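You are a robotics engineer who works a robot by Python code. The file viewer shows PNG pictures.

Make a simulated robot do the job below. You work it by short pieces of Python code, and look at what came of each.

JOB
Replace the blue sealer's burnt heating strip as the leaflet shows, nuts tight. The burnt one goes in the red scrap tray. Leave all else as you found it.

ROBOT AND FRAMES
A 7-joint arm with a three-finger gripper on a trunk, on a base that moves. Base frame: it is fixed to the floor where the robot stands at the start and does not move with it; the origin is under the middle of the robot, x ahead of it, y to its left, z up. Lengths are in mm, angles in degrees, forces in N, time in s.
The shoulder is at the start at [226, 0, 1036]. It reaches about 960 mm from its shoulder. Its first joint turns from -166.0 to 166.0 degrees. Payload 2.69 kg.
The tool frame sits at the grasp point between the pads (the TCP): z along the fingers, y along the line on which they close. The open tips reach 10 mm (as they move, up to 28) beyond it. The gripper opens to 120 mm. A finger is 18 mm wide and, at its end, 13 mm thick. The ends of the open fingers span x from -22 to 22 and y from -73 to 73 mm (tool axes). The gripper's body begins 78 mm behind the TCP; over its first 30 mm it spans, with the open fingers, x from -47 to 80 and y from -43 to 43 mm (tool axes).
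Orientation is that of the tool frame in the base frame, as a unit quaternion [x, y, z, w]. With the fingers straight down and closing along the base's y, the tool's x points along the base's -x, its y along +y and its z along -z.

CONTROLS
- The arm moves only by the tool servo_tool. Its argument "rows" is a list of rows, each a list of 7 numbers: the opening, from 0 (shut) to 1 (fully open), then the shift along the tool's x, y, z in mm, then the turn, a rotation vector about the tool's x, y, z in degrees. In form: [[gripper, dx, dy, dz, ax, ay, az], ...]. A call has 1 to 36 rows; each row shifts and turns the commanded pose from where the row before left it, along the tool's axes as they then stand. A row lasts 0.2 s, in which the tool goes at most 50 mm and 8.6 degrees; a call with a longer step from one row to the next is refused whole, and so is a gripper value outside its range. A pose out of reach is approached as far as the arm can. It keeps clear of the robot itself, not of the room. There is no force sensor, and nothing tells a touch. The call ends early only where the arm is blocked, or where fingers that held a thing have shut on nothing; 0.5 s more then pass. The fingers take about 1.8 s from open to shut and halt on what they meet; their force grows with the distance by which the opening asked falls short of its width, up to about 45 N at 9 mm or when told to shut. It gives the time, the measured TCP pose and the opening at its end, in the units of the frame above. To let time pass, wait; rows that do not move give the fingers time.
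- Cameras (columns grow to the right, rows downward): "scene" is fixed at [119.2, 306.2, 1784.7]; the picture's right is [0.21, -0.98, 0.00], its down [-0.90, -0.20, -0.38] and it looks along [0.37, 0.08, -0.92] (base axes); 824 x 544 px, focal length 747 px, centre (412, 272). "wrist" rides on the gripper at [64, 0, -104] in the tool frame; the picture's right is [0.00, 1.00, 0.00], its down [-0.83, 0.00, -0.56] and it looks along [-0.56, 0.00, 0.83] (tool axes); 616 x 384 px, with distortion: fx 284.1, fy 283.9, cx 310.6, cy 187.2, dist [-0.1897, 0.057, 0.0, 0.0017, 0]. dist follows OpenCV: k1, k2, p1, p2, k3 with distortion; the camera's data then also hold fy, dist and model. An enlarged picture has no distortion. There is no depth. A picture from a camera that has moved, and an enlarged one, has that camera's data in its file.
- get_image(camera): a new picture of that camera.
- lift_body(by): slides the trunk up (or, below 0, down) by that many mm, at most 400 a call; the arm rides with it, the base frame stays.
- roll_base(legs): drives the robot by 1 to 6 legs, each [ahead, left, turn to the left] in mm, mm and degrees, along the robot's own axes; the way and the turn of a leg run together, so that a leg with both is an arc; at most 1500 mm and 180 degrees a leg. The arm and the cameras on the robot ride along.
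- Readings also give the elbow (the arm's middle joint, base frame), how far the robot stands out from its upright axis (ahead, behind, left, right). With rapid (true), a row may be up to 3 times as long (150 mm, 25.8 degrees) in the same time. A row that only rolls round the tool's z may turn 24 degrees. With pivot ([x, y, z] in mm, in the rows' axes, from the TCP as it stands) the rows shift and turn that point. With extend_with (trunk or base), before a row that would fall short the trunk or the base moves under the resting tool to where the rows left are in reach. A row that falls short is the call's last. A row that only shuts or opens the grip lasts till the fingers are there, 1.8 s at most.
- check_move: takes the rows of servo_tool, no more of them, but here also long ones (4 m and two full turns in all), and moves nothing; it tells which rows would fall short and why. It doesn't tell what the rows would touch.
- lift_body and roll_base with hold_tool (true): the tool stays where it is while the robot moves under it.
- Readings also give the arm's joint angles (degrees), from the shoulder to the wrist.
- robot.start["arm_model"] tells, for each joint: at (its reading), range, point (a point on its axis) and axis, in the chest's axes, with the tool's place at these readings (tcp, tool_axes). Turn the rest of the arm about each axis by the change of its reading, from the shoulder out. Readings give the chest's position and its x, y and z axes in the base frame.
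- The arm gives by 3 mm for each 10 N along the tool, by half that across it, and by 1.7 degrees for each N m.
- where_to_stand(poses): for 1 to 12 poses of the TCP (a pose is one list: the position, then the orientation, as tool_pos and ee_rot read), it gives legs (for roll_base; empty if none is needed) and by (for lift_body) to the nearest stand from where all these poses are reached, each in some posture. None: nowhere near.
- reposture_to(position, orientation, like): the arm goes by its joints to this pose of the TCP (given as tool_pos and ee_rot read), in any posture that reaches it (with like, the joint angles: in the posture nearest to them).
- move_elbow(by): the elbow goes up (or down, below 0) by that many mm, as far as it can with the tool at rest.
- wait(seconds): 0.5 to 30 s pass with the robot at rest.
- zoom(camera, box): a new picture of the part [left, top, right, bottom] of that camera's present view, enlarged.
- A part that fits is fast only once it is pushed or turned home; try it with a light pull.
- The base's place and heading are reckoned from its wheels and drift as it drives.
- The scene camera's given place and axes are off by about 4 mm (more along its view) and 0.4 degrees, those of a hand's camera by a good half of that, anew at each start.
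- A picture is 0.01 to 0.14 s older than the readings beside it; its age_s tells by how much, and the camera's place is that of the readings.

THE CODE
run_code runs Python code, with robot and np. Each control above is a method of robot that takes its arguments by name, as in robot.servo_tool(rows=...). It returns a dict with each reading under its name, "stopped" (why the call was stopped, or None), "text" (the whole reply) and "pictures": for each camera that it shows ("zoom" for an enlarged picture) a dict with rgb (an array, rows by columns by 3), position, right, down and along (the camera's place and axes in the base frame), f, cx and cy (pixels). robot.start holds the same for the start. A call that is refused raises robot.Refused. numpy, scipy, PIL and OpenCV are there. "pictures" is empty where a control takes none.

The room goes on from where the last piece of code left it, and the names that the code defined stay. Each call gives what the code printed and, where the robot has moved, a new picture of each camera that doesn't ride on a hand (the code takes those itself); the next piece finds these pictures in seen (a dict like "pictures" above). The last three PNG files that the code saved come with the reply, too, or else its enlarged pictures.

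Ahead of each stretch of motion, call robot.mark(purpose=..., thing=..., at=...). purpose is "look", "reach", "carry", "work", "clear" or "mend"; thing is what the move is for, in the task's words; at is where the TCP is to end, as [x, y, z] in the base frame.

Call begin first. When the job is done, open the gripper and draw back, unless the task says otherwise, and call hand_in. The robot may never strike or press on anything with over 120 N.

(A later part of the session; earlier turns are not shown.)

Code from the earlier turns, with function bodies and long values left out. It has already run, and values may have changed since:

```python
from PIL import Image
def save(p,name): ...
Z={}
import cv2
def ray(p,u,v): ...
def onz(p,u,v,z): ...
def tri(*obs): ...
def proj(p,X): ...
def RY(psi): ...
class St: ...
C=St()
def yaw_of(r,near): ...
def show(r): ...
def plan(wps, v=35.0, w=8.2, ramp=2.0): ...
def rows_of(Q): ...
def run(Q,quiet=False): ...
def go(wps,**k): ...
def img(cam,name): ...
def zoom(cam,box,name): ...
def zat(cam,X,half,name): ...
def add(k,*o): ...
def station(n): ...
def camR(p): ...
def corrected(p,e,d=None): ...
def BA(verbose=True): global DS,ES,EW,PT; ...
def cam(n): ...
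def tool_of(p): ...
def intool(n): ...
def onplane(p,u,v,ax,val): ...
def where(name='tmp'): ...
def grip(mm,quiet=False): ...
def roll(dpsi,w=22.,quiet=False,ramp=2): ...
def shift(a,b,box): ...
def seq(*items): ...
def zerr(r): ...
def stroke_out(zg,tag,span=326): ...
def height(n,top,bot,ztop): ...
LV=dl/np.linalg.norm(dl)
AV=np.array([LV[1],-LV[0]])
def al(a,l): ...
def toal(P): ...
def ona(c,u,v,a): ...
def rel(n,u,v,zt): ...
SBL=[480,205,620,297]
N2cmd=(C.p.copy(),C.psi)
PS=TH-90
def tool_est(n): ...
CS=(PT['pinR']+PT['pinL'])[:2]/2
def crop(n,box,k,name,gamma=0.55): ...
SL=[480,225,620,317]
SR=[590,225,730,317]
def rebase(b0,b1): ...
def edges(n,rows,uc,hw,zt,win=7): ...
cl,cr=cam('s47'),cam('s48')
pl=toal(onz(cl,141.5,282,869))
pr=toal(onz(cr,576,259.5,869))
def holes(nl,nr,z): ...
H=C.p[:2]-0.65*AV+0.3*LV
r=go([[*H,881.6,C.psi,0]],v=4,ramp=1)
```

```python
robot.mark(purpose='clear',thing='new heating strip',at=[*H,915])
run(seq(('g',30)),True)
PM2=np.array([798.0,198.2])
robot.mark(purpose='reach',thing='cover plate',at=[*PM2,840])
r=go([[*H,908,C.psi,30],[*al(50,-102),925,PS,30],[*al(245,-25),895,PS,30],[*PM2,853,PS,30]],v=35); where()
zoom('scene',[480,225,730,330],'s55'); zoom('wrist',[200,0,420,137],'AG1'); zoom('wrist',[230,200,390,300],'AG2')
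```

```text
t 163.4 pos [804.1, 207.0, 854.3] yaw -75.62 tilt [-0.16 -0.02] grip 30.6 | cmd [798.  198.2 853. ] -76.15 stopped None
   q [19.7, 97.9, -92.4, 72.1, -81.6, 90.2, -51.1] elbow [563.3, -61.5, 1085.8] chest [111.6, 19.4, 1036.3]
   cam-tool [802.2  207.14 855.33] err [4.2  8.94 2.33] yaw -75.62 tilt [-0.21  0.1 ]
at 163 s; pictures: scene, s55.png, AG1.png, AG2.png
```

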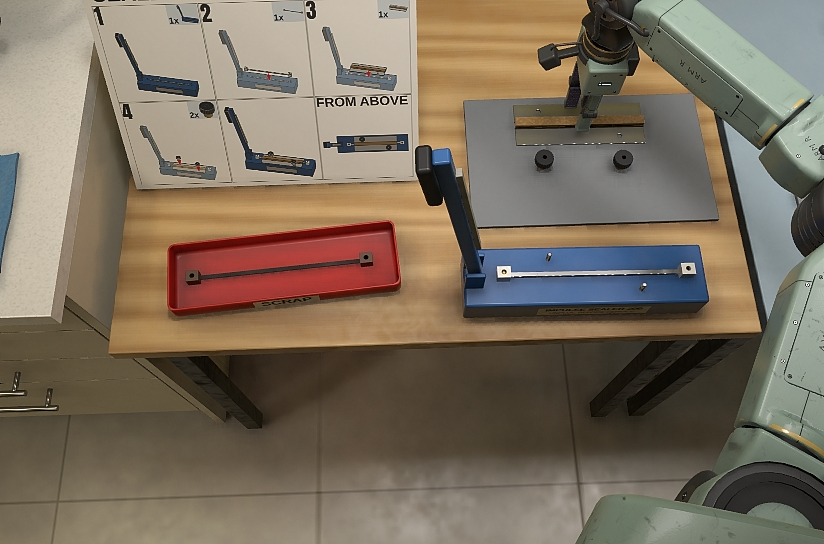

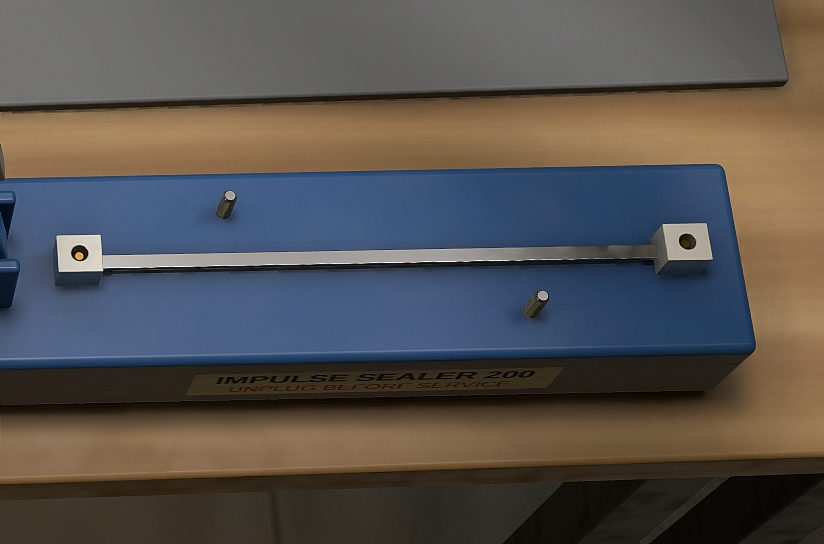

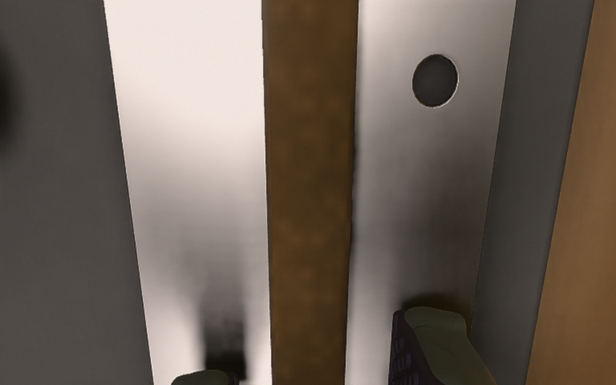

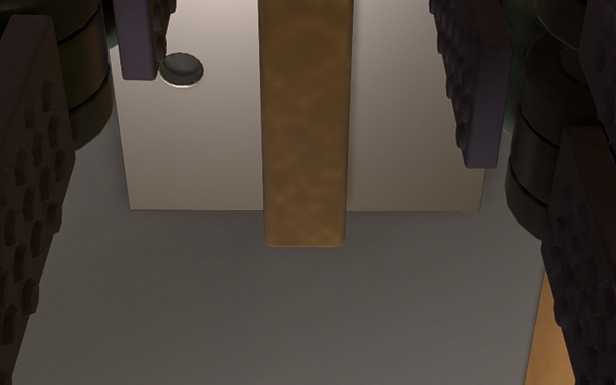

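```python
for zt in (42.5,43.5):
    h1=rel('AG1',435.5,81,zt);h2=rel('AG2',181.5,70,zt);c1=rel('AG2',129.5,209.5,zt);c2=rel('AG2',480,211,zt)
    print(h1,h2,(h1+h2)/2,c1,c2)
print('ref',rel('R3',453,84,29.3),rel('R4',180,87,29.3),rel('R4',309.5,267,20.5))
print(edges('AG1',list(range(4,290,3)),(310,311),(206,170),43,win=9))
```

```text
[59.18 21.73 42.5 ] [-60.46 -24.17  42.5 ] [-0.64 -1.22 42.5 ] [-97.61 -37.16  42.5 ] [-97.86  34.53  42.5 ]
[59.15 21.89 43.5 ] [-61.31 -24.33  43.5 ] [-1.08 -1.22 43.5 ] [-98.71 -37.4   43.5 ] [-98.96  34.78  43.5 ]
ref [59.2  22.61 29.3 ] [-61.67 -23.45  29.3 ] [-99.68  -0.41  20.5 ]
yaw 0.119 y0 -1.45 width 71.51 sd 0.008
at 163 s; pictures: none, as the robot has not moved
```

```python
G=C.p[:2]-0.85*AV
r=run(seq(('go',[[*G,839.1,PS,28]],dict(v=8,ramp=1)),('g',8))); where()
zoom('wrist',[200,0,420,137],'AH1'); zoom('wrist',[230,210,390,310],'AH2')
print(shift('S1','AH1',[420,45,490,125]))
if 14<r['grip_width']<17:
    H=CS+[0.6,0.3]
    robot.mark(purpose='carry',thing='cover plate',at=[*H,886])
    r=go([[*G,868,PS,8],[*al(200,-11),912,PS,8],[*al(25,-1),922,PS,8],[*H,908,PS,8]],v=30); where()
    zoom('wrist',[200,0,420,137],'AI1'); zoom('wrist',[230,210,390,310],'AI2'); zoom('scene',[510,225,690,320],'s56')
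```

```text
t 165.3 pos [803.1, 206.2, 841.5] yaw -75.62 tilt [0. 0.] grip 15.7 | cmd [797.17 198.   839.1 ] -76.15 stopped None
   q [20.2, 97.0, -93.1, 73.3, -82.4, 89.1, -50.6] elbow [561.2, -66.1, 1080.0] chest [111.5, 19.3, 1036.3]
   cam-tool [800.22 206.04 843.34] err [3.05 8.04 4.24] yaw -75.74 tilt [-0.02 -0.05]
[ 0.31 -6.65  0.99]
t 168.4 pos [541.6, 158.0, 910.4] yaw -75.62 tilt [0. 0.] grip 15.7 | cmd [535.04 150.58 908.  ] -76.15 stopped None
   q [45.8, 104.8, -77.9, 129.1, -71.0, 89.8, -18.6] elbow [480.3, -196.5, 1134.6] chest [111.5, 19.4, 1036.6]
   cam-tool [540.2  157.78 910.86] err [5.16 7.2  2.86] yaw -75.78 tilt [-0.01  0.04]
at 168 s; pictures: scene, AI1.png, AI2.png, s56.png
```

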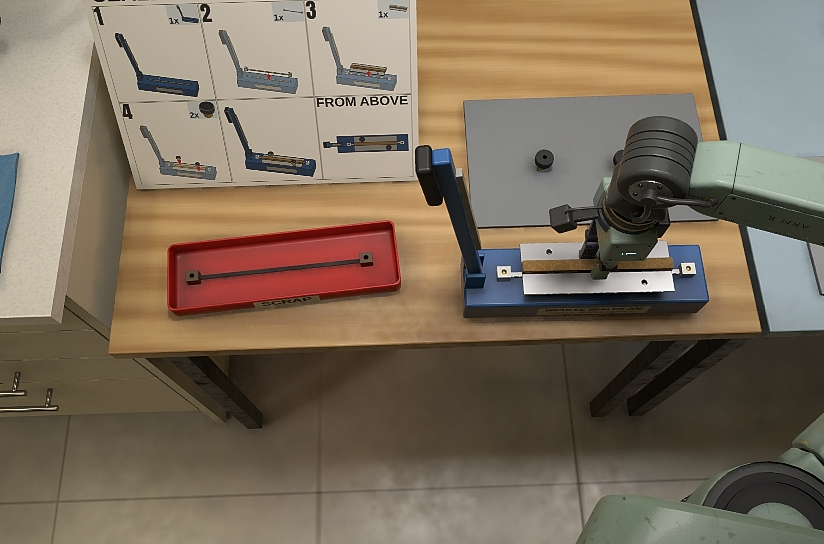

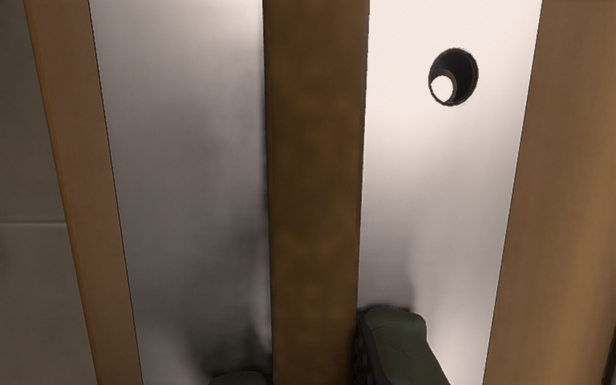

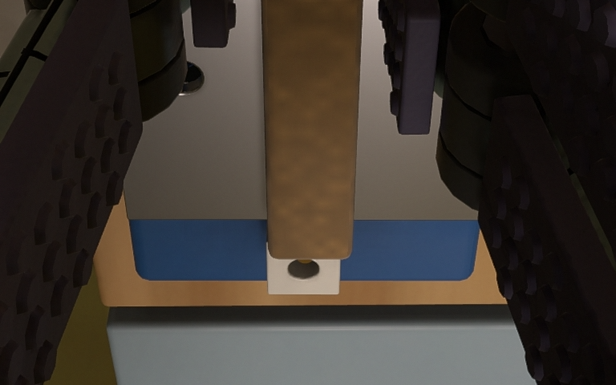

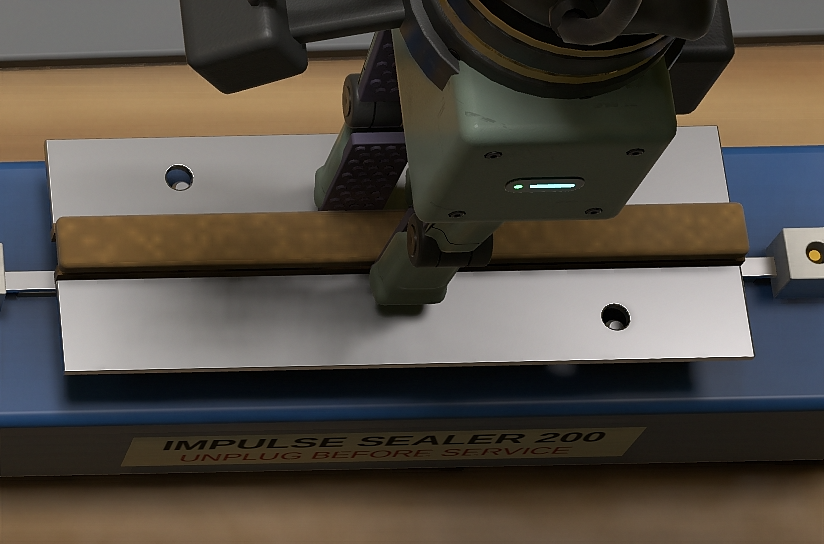

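```python
c=cam('s56'); sl=toal(onz(c,182,188,874.1)); sr=toal(onz(c,616.5,327,874.1)); print(sl,sr)
for z in (879.5,880.5,881.5): print(z,toal(onz(c,179,177.5,z))-sl,toal(onz(c,615.5,317,z))-sr,'| old',toal(onz(c,183,176,z))-sl,toal(onz(c,620.5,316,z))-sr)
print(rel('AI1',453.5,76.5,29.3),rel('AI1',442,88,36.0))
```

```text
[22.99 60.17] [-22.81 -59.94]
879.5 [1.01 1.68] [1.   1.69] | old [1.45 0.49] [1.27 0.23]
880.5 [0.57 1.89] [0.62 2.03] | old [1.02 0.69] [0.89 0.57]
881.5 [0.14 2.1 ] [0.24 2.37] | old [0.59 0.9 ] [0.51 0.91]
[60.26 22.57 29.3 ] [58.35 21.96 36.  ]
at 168 s; pictures: none, as the robot has not moved
```

```python
H=C.p[:2]-0.45*AV-1.8*LV
r=run([[*H,907,PS,8],[*H,905.5,PS,8]]); zerr(r)
zoom('wrist',[200,0,420,137],'AJ1'); zoom('scene',[510,225,690,320],'s57')
def ph(n,z):
    a=shift('s56',n,[35,200,120,300]); b=shift('s56',n,[690,190,760,290]); print(a,b)
    for zz in (z-1,z,z+1): print(zz,toal(onz(c,179+a[0],177.5+a[1],zz))-sl,toal(onz(c,615.5+b[0],317+b[1],zz))-sr)
ph('s57',878.4)
```

```text
t 169.0 pos [541.8, 156.1, 908.7] yaw -75.62 tilt [0. 0.] grip 15.7 | cmd [535.03 148.72 905.5 ] -76.15 stopped None
   q [46.2, 104.6, -78.1, 129.3, -71.2, 89.8, -18.8] elbow [479.0, -201.9, 1133.3] chest [111.6, 19.4, 1036.6]
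   cam-tool [540.36 155.69 907.68] err [5.33 6.97 2.18] yaw -75.71 tilt [-0.07  0.09]
   zerr 2.69
[8.16 4.12 0.9 ] [7.09 4.35 0.89]
877.4 [ 0.56 -0.99] [ 0.43 -0.85]
878.4 [ 0.13 -0.78] [ 0.05 -0.51]
879.4 [-0.3  -0.58] [-0.33 -0.17]
at 169 s; pictures: scene, AJ1.png, s57.png
```

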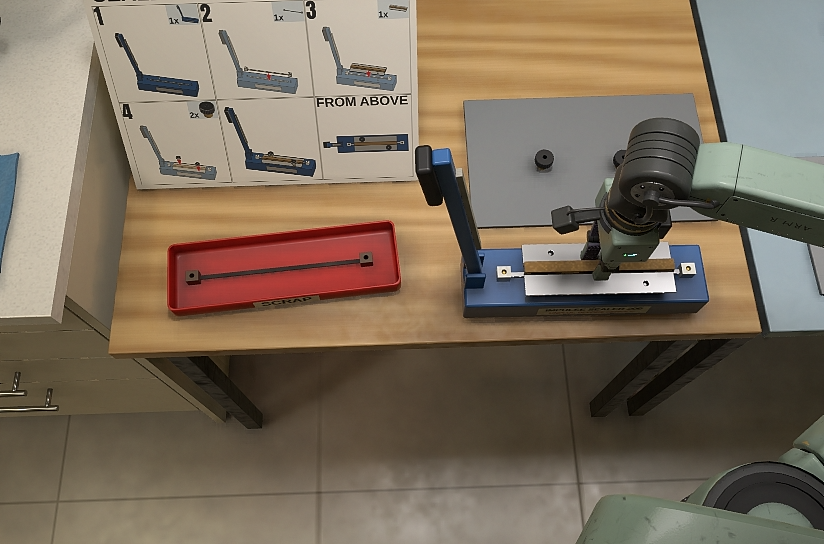

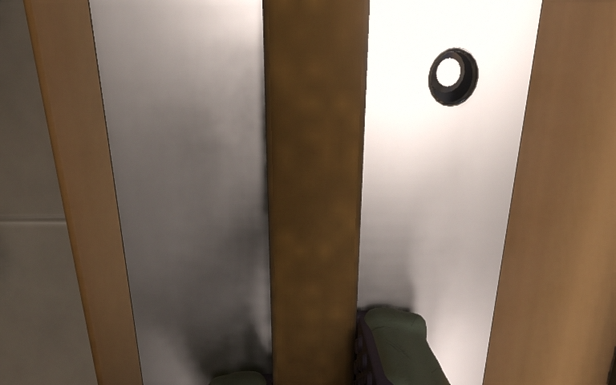

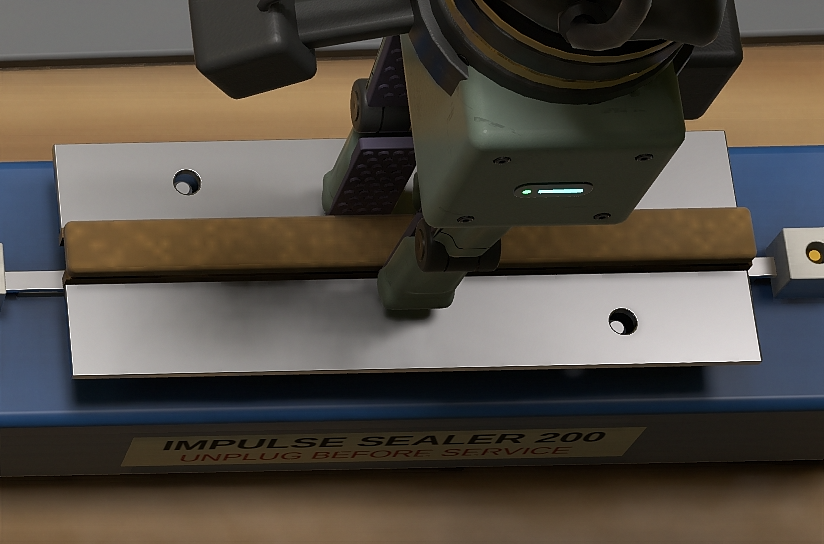

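```python
H=C.p[:2]+0.35*LV
r=run([[*H,904.5,PS,8],[*H,902.5,PS,8],[*H,900.5,PS,8],[*H,898.5,PS,8]]); e=zerr(r)
zoom('scene',[510,225,690,320],'s58'); ph('s58',871.4)
if e<4.3:
    r=go([[*H,884.0,PS,8]],v=5,ramp=1); zerr(r)
zoom('wrist',[200,0,420,137],'AK1'); zoom('scene',[510,225,690,320],'s59'); ph('s59',858.8)
print(shift('s26','s59',[35,160,120,410]),shift('s26','s59',[660,150,745,400]))
```

```text
t 170.0 pos [541.8, 155.0, 902.3] yaw -75.62 tilt [0. 0.] grip 15.7 | cmd [534.95 149.06 898.5 ] -76.15 stopped None
   q [46.2, 104.2, -78.9, 129.8, -72.1, 89.3, -18.5] elbow [480.8, -200.1, 1130.0] chest [111.6, 19.3, 1036.6]
   cam-tool [539.05 154.5  901.11] err [4.11 5.43 2.61] yaw -75.70 tilt [-0.03 -0.02]
   zerr 3.21
[ 6.11 15.04  0.77] [ 0.72 15.5   0.71]
870.4 [ 0.13 -1.54] [-0.28 -0.94]
871.4 [-0.3  -1.33] [-0.66 -0.6 ]
872.4 [-0.73 -1.13] [-1.04 -0.27]
t 171.0 pos [541.8, 154.8, 889.8] yaw -75.62 tilt [0. 0.] grip 15.7 | cmd [534.95 149.06 884.  ] -76.15 stopped None
   q [46.1, 103.4, -80.7, 130.4, -73.8, 88.3, -18.2] elbow [481.0, -200.4, 1124.2] chest [111.3, 19.2, 1036.8]
   cam-tool [539.17 155.12 888.96] err [4.22 6.05 4.96] yaw -75.69 tilt [0.03 0.05]
   zerr 5.38
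[ 0.21 31.9   0.74] [-13.05  32.27   0.76]
857.8 [ 0.14 -1.93] [-0.65 -0.49]
858.8 [-0.28 -1.72] [-1.02 -0.16]
859.8 [-0.7  -1.52] [-1.39  0.17]
[3.03 1.6  0.93] [3.   1.3  0.93]
at 171 s; pictures: scene, s58.png, AK1.png, s59.png
```

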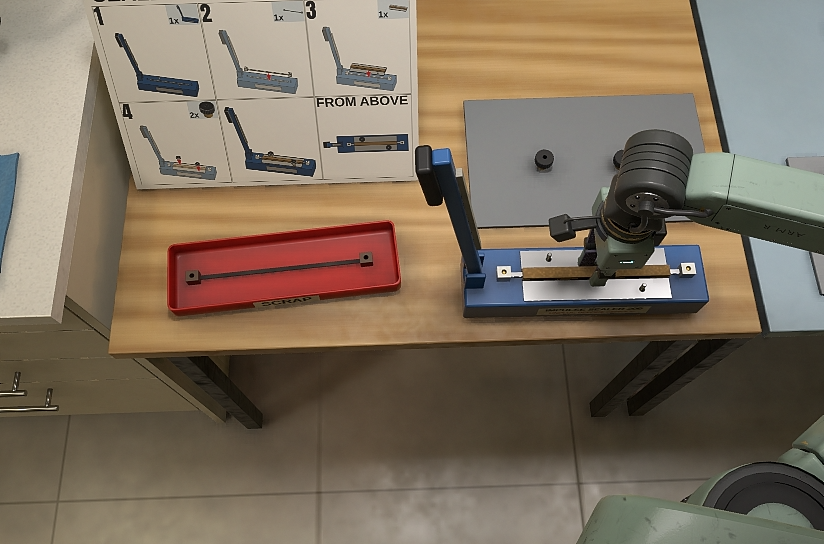

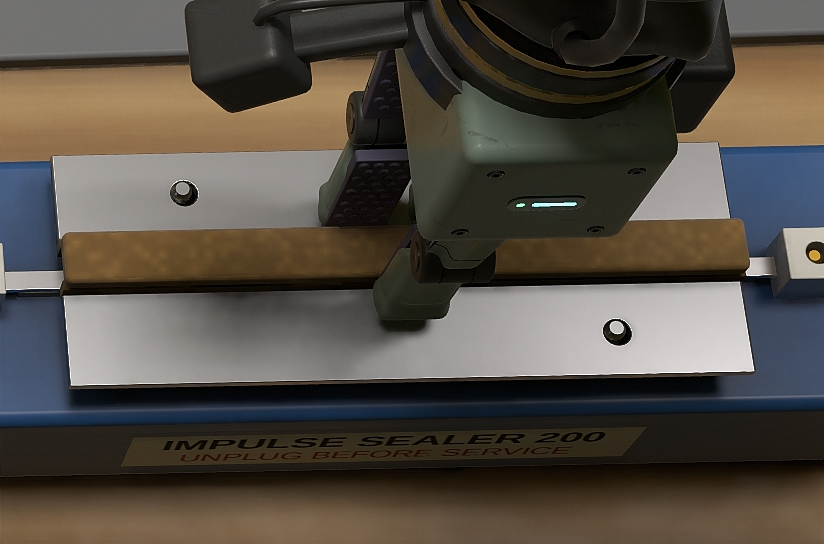

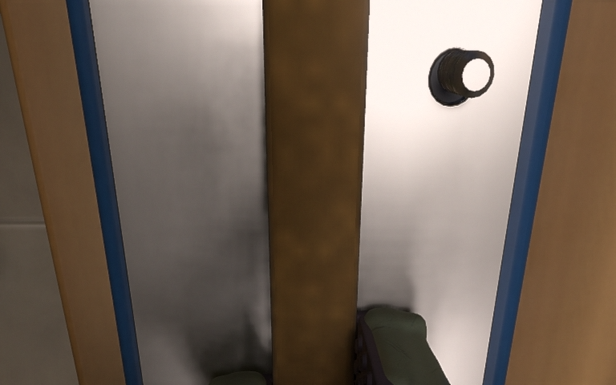

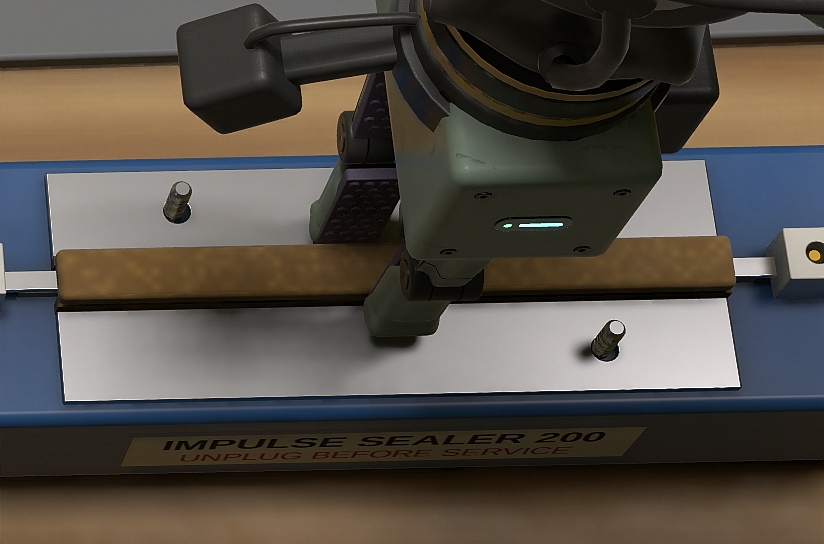

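```python
H=C.p[:2]+0.8*LV+0.35*AV
robot.mark(purpose='clear',thing='cover plate',at=[*H,912])
run([[*H,886.0,PS,8],[*H,886.0,PS,30]],True)
N2b=N2cmd[0][:2]+[-0.7,-0.5]
robot.mark(purpose='reach',thing='far nut',at=[*N2b,845])
r=go([[*H,908,PS+3,32],[*al(45,10),925,PS+25,38],[*al(180,41),895,-12,40],[*N2b,864,0,40]],v=30); where()
zoom('scene',[510,225,690,320],'s60'); print(shift('s26','s60',[35,160,120,410]),shift('s26','s60',[660,150,745,400]))
zoom('wrist',[220,80,400,192],'AL1')
```

```text
t 174.9 pos [720.8, 248.8, 865.8] yaw 0.34 tilt [ 0.   -0.23] grip 40.0 | cmd [714.28 240.5  864.  ] 0.0 stopped None
   q [21.9, 95.3, -86.0, 89.6, -84.8, 94.2, -111.4] elbow [559.7, -75.2, 1072.8] chest [111.6, 19.4, 1036.6]
   cam-tool [718.96 247.66 864.64] err [4.69 7.16 0.64] yaw 0.37 tilt [ 0.04 -0.14]
[-0.86  1.33  0.93] [-564.25   13.07    0.78]
at 175 s; pictures: scene, s60.png, AL1.png
```

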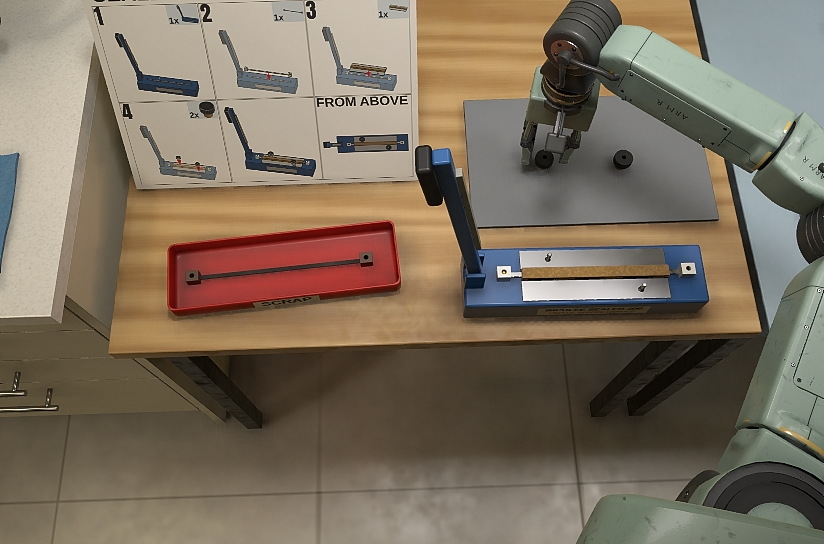

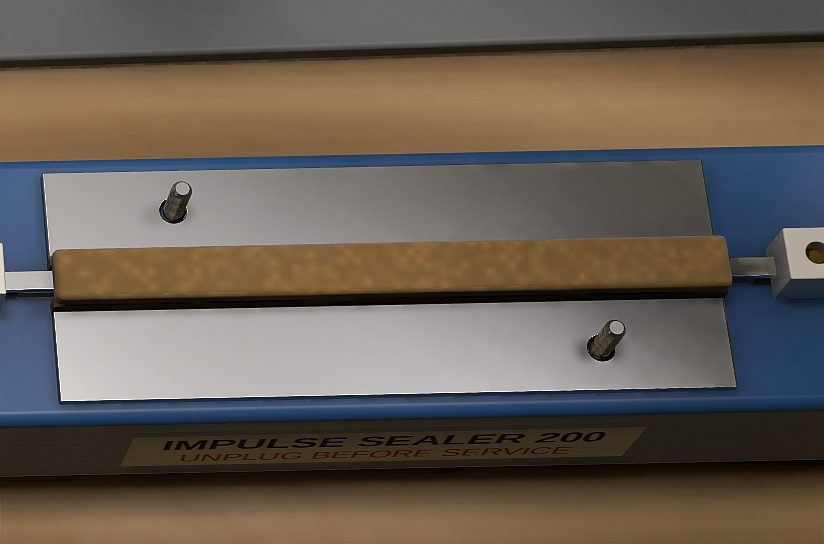

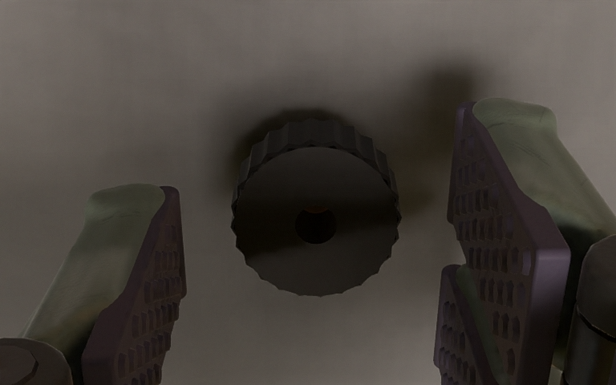

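```python
x=rel('AL1',316,226,32.9); print(x); d=C.R@(x-[-0.6,0,0]); G=C.p[:2]+d[:2]
r=run(seq(('go',[[*G,845.3,4,38]],dict(v=10,ramp=1)),('g',17))); where(); zoom('wrist',[220,100,400,212],'AM0')
SLp=(PT['studL'][:2]+PT['nutL'][:2])/2; SRp=(PT['studR'][:2]+PT['nutR'][:2])/2
if 23<r['grip_width']<27:
    H=SLp+[0.7,0.6]
    robot.mark(purpose='carry',thing='far nut',at=[*H,900])
    r=go([[*G,872,10,17],[*al(140,50),925,40,17],[*al(35,59),932,66,17],[*H,914,70,17]],v=30); where()
    img('wrist','AM'); zoom('wrist',[220,100,400,212],'AM1'); zoom('scene',SBL,'s61')
```

```text
[-0.32  0.2  32.9 ]
t 177.3 pos [718.5, 247.7, 848.4] yaw 4.24 tilt [ 0.01 -0.23] grip 25.2 | cmd [713.99 240.7  845.3 ] 4.0 stopped None
   q [22.2, 94.0, -87.2, 90.5, -86.1, 92.9, -114.8] elbow [560.1, -74.5, 1063.4] chest [111.5, 19.3, 1036.6]
   cam-tool [718.08 246.98 847.2 ] err [4.09 6.29 1.9 ] yaw 4.21 tilt [ 0.09 -0.06]
t 179.9 pos [548.1, 221.7, 915.8] yaw 70.62 tilt [-0.41 -0.01] grip 25.2 | cmd [543.25 214.56 914.  ] 70.0 stopped None
   q [31.7, 95.2, -74.1, 122.2, -76.5, 100.5, -157.0] elbow [534.7, -131.0, 1076.8] chest [111.3, 18.1, 1036.2]
   cam-tool [546.13 221.69 915.61] err [2.88 7.13 1.61] yaw 70.61 tilt [-0.45 -0.03]
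at 180 s; pictures: scene, AM.png, AM1.png, s61.png
```

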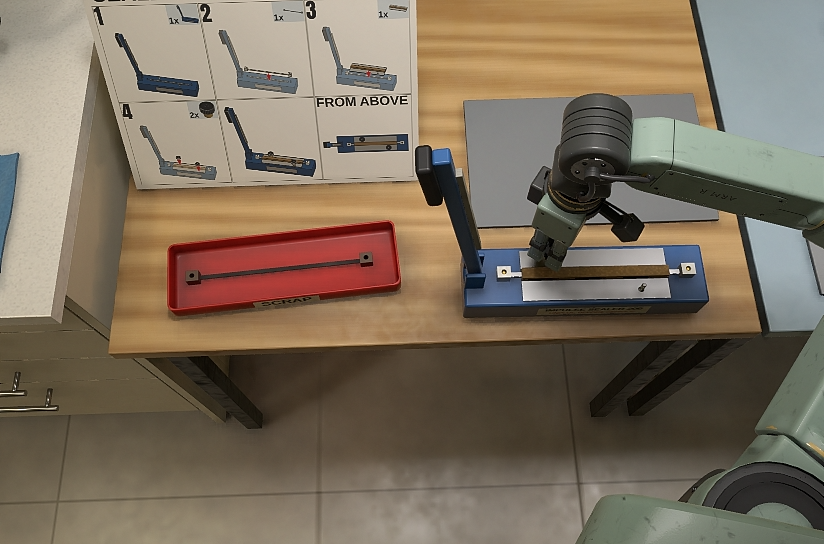

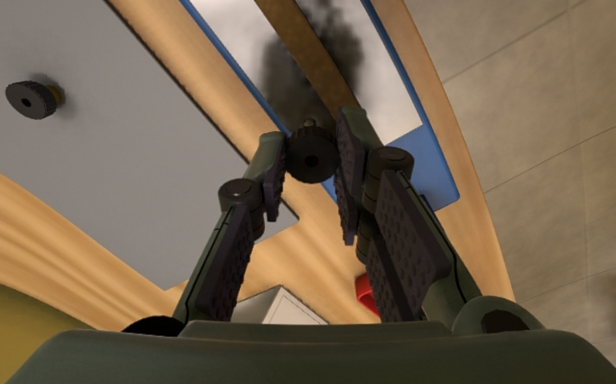

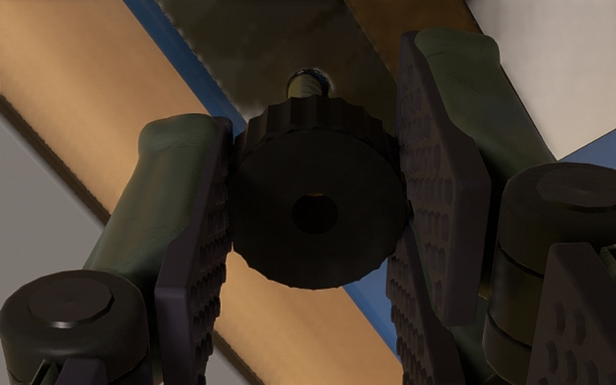

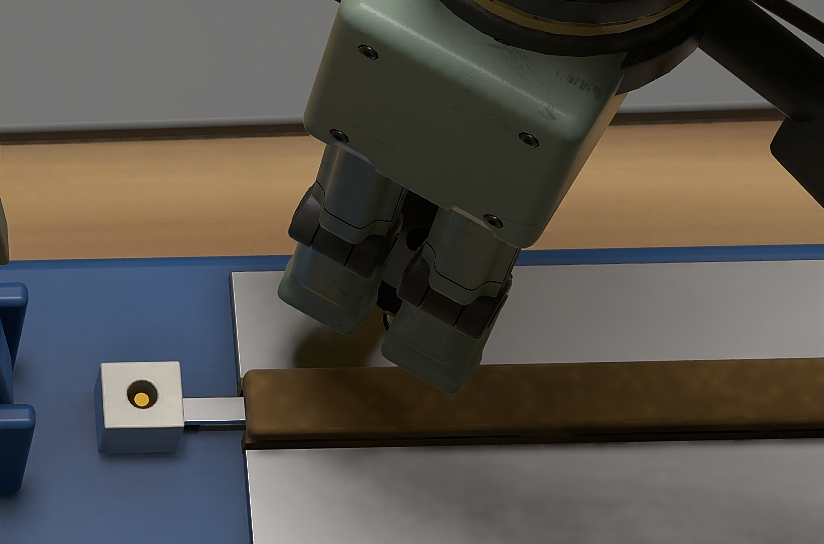

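```python
zoom('wrist',[260,100,362,164],'AM2'); crop('AM2',[200,80,420,220],4,'c1'); crop('s61',[360,180,480,340],5,'c2'); crop('AM1',[220,60,420,300],3,'c3')
```

```text
at 180 s; pictures: c1.png, c2.png, c3.png
```

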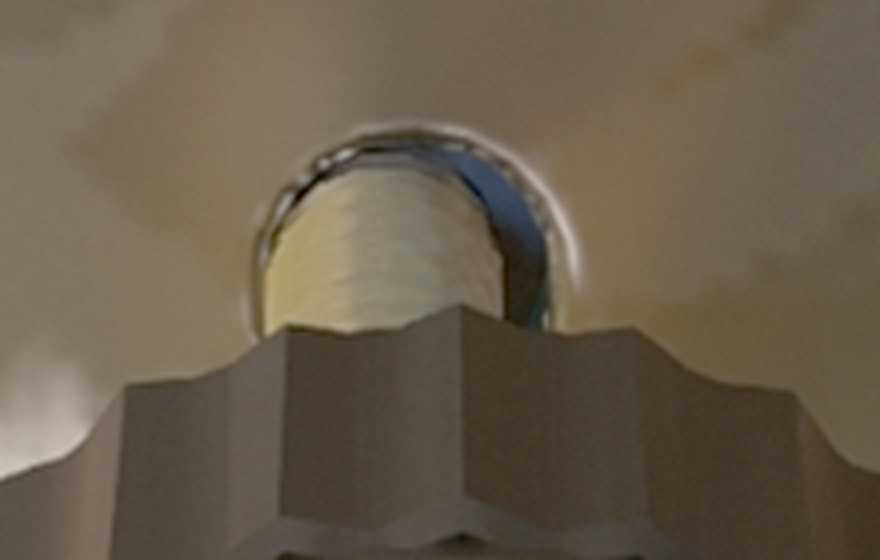

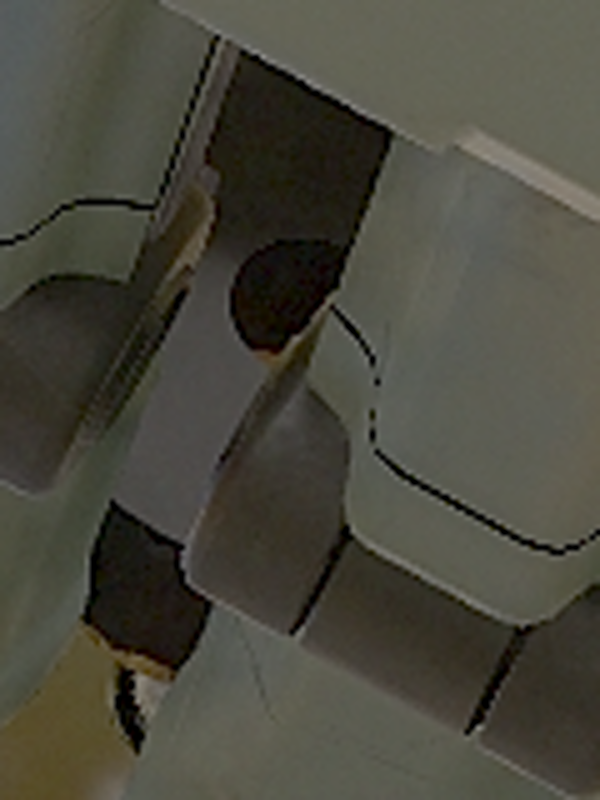

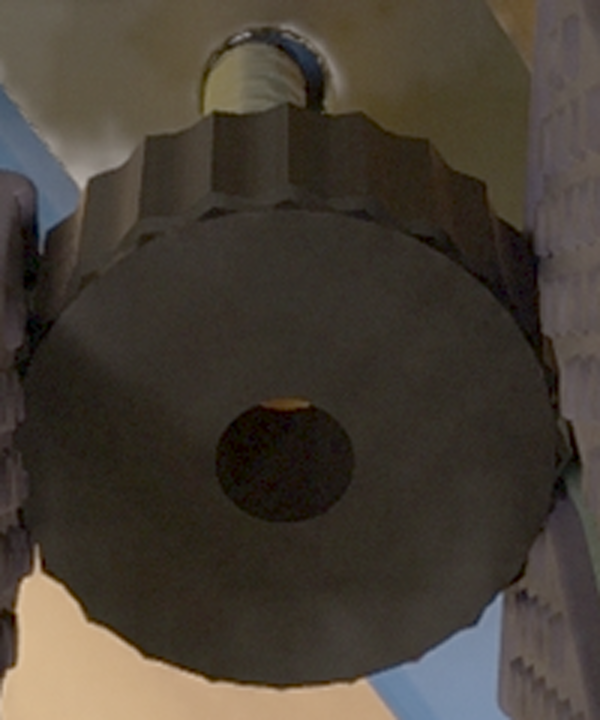

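```python
nut=rel('AM1',220+285/3,60+460/3,15.0); print('nut',nut)
hole=rel('AM2',200+408/4,80+280/4,57.1); print('hole',hole,'front edge',rel('AM2',200+408/4,80+127/4,57.1),'stud y',rel('AM2',200+384/4,80+320/4,55))
print('hole offset in tool',C.R.T@np.r_[-0.4*AV+0.25*LV,0])
stud=hole-C.R.T@np.r_[-0.4*AV+0.25*LV,0]; print('stud',stud,'world shift',C.R@(stud-nut))
c=cam('s61')
for z in (900,900.8,901.6): print(z,onz(c,412,290.5,874.1)-onz(c,360+303/5,180+302/5,z))
```

```text
nut [-0.92 -0.08 15.  ]
hole [ 1.35 -1.02 57.1 ] front edge [ 5.39 -1.04 57.1 ] stud y [ 1.1  -1.63 55.  ]
hole offset in tool [0.02 0.47 0.  ]
stud [ 1.34 -1.49 57.1 ] world shift [  0.55  -2.61 -42.1 ]
900 [ -0.28  -2.52 -25.9 ]
900.8 [  0.1  -2.6 -26.7]
901.6 [  0.49  -2.68 -27.5 ]
at 180 s; pictures: none, as the robot has not moved
```

```python
H=C.p[:2]+[0.35,-2.3]
r=run([[*H,913.0,70,17]]); zerr(r)
zoom('wrist',[260,100,362,164],'AN2'); zoom('scene',SBL,'s62')
a=shift('AM2','AN2',[255,100,350,145]); b=shift('s61','s62',[380,200,450,300]); print(a,b)
hole=rel('AN2',302+a[0],150+a[1],56.1); stud=hole-C.R.T@np.r_[-0.4*AV+0.25*LV,0]; print('world shift',C.R@(stud-nut))
print(onz(c,412,290.5,874.1)-onz(c,360+303/5+b[0],180+302/5+b[1],899.8))
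```

```text
t 180.4 pos [548.8, 219.7, 915.5] yaw 70.37 tilt [-0.41 -0.01] grip 25.2 | cmd [543.6  212.26 913.  ] 70.0 stopped None
   q [32.0, 95.1, -74.1, 122.4, -76.6, 100.5, -157.1] elbow [535.1, -134.8, 1078.3] chest [111.2, 18.1, 1036.2]
   cam-tool [548.3  219.32 915.44] err [4.69 7.06 2.44] yaw 70.40 tilt [-0.37 -0.02]
   zerr 2.47
[10.95 19.14  0.77] [8.67 1.94 0.94]
world shift [  0.06  -0.66 -41.1 ]
[ -0.33  -0.57 -25.7 ]
at 180 s; pictures: scene, AN2.png, s62.png
```

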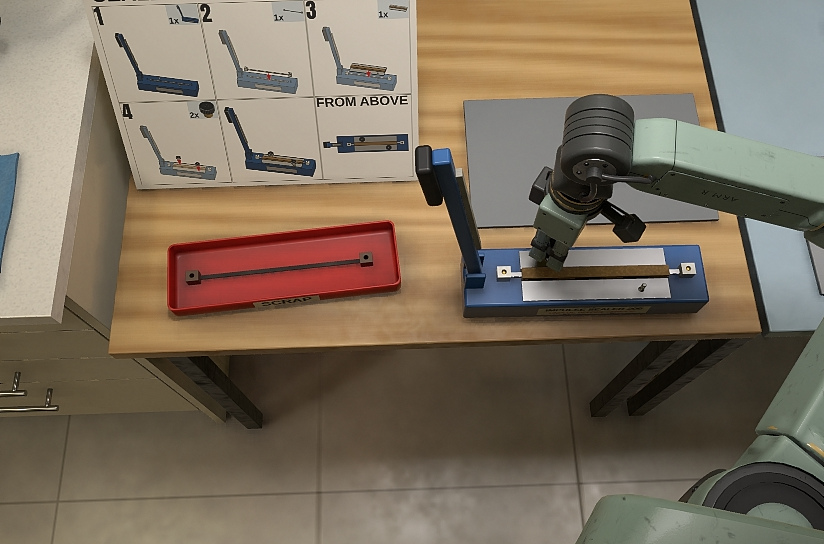

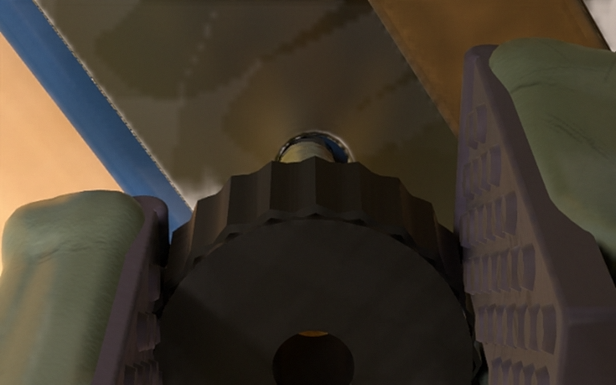

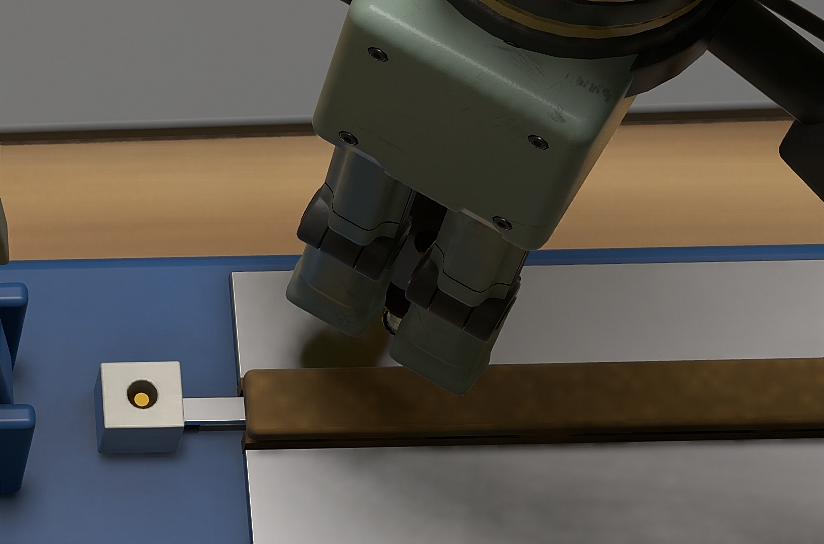

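```python
H=C.p[:2]+[-0.1,-0.4]
r=run([[*H,912,70,17],[*H,910.5,70,17],[*H,909,70,17],[*H,907,70,17]]); e=zerr(r)
if e<4:
    r=go([[*H,897.8,70,17]],v=3,ramp=1); e=zerr(r)
zoom('wrist',[220,100,400,212],'AO1'); zoom('scene',SBL,'s63'); print(shift('AM1','AO1',[250,150,370,280]))
```

```text
t 181.5 pos [547.9, 218.0, 908.3] yaw 70.46 tilt [-0.41 -0.01] grip 25.2 | cmd [543.5  211.86 907.  ] 70.0 stopped None
   q [32.3, 94.6, -74.8, 122.7, -77.3, 100.1, -157.3] elbow [536.0, -135.5, 1075.3] chest [111.3, 18.2, 1036.2]
   cam-tool [547.77 218.34 909.88] err [4.26 6.48 2.88] yaw 70.42 tilt [-0.43  0.04]
   zerr 2.09
t 182.8 pos [548.7, 219.0, 901.2] yaw 70.46 tilt [-0.23  0.12] grip 25.2 | cmd [543.5  211.86 897.8 ] 70.0 stopped None
   q [32.4, 94.1, -75.7, 123.2, -78.3, 99.5, -157.2] elbow [533.9, -134.1, 1070.2] chest [111.1, 18.3, 1036.3]
   cam-tool [548.36 220.12 901.37] err [4.85 8.27 3.57] yaw 70.43 tilt [-0.32  0.08]
   zerr 3.48
[-0.7  -0.93  0.97]
at 183 s; pictures: scene, AO1.png, s63.png
```

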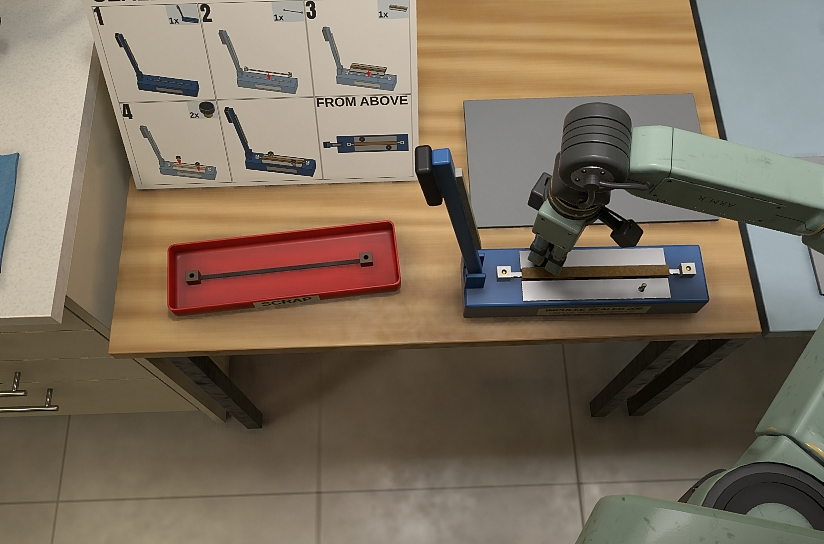

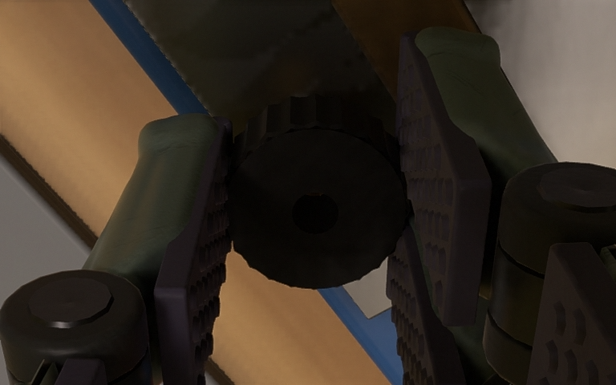

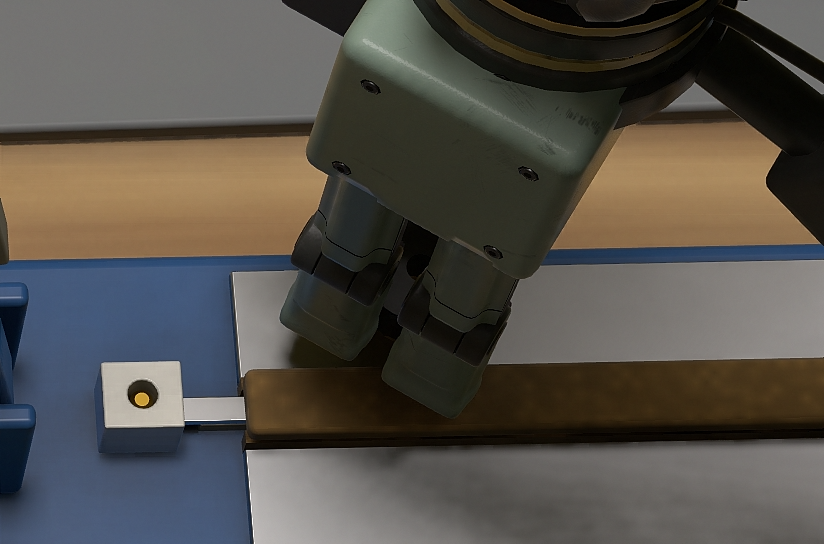

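```python
robot.mark(purpose='work',thing='far nut (screw tight)',at=[*H,896])
H=C.p[:2]+[0.1,0.7]
r=run(seq(('go',[[*H,897.0,70,17]]),('r',-324))); e=zerr(r)
zoom('wrist',[220,100,400,212],'AP1'); zoom('scene',SBL,'s64')
```

```text
t 186.6 pos [548.2, 218.8, 900.8] yaw -253.74 tilt [-0.16 -0.02] grip 25.2 | cmd [543.6  212.56 897.  ] -254.0 stopped None
   q [35.5, 113.3, -85.8, 123.4, -68.1, 80.7, 161.6] elbow [503.5, -138.1, 1178.1] chest [111.6, 21.2, 1037.1]
   cam-tool [547.4  219.43 899.87] err [3.8  6.87 2.87] yaw -253.67 tilt [0.1  0.09]
   zerr 3.33
at 187 s; pictures: scene, AP1.png, s64.png
```

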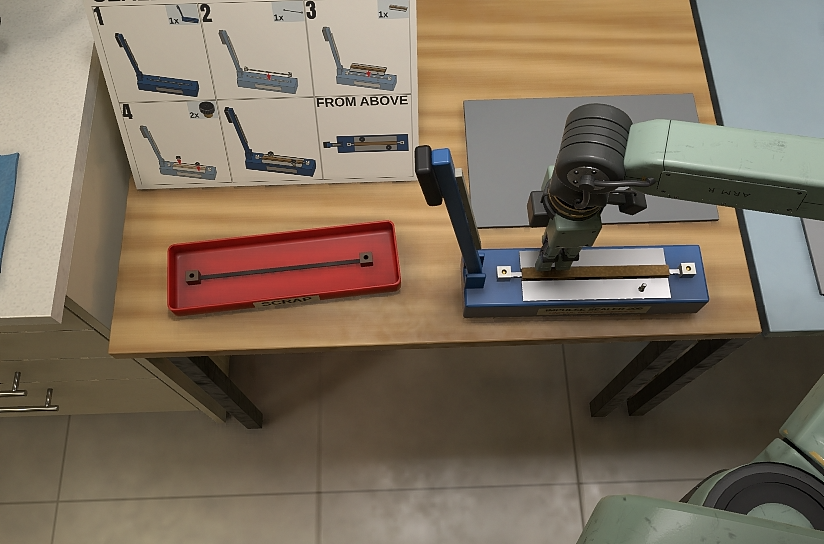

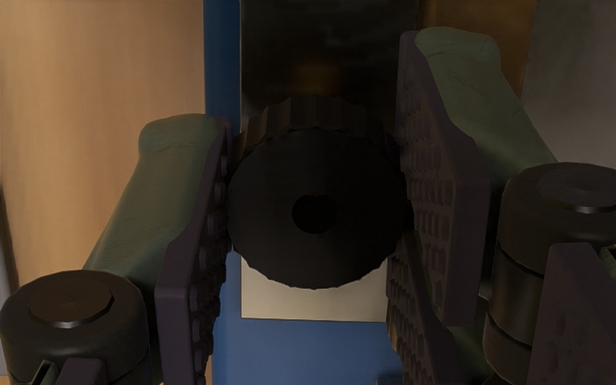

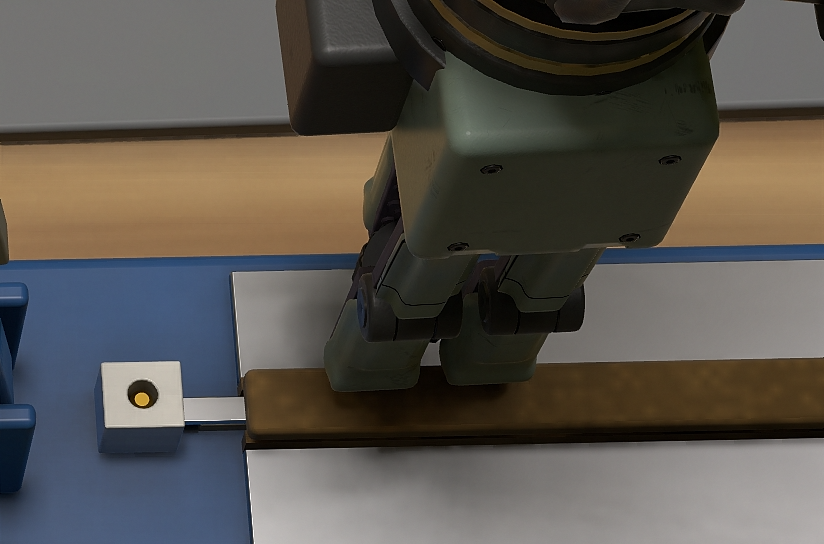

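```python
r=run(seq(('z',898.0),('g',38),('r',324))); zerr(r)
zoom('wrist',[220,100,400,212],'AQ0'); zoom('scene',SBL,'s65')
def tile(names,box,k,out,gamma=0.5):
    ims=[cv2.resize((255*(Z[n]['rgb'][box[1]:box[3],box[0]:box[2]]/255.)**gamma).astype(np.uint8),None,fx=k,fy=k,interpolation=cv2.INTER_CUBIC) for n in names]
    Image.fromarray(np.hstack(ims)).save(out+'.png')
tile(['s63','s65'],[370,220,470,340],6,'c1')
```

```text
t 191.0 pos [548.1, 218.8, 900.5] yaw 70.37 tilt [-0.03 -0.16] grip 38.1 | cmd [543.6  212.56 898.  ] 70.0 stopped None
   q [32.6, 95.2, -76.6, 123.4, -78.1, 98.3, -157.2] elbow [532.3, -137.3, 1074.1] chest [111.9, 21.3, 1036.9]
   cam-tool [548.77 219.05 900.61] err [5.17 6.49 2.61] yaw 70.49 tilt [-0.06  0.03]
   zerr 2.55
at 191 s; pictures: scene, AQ0.png, s65.png, c1.png
```

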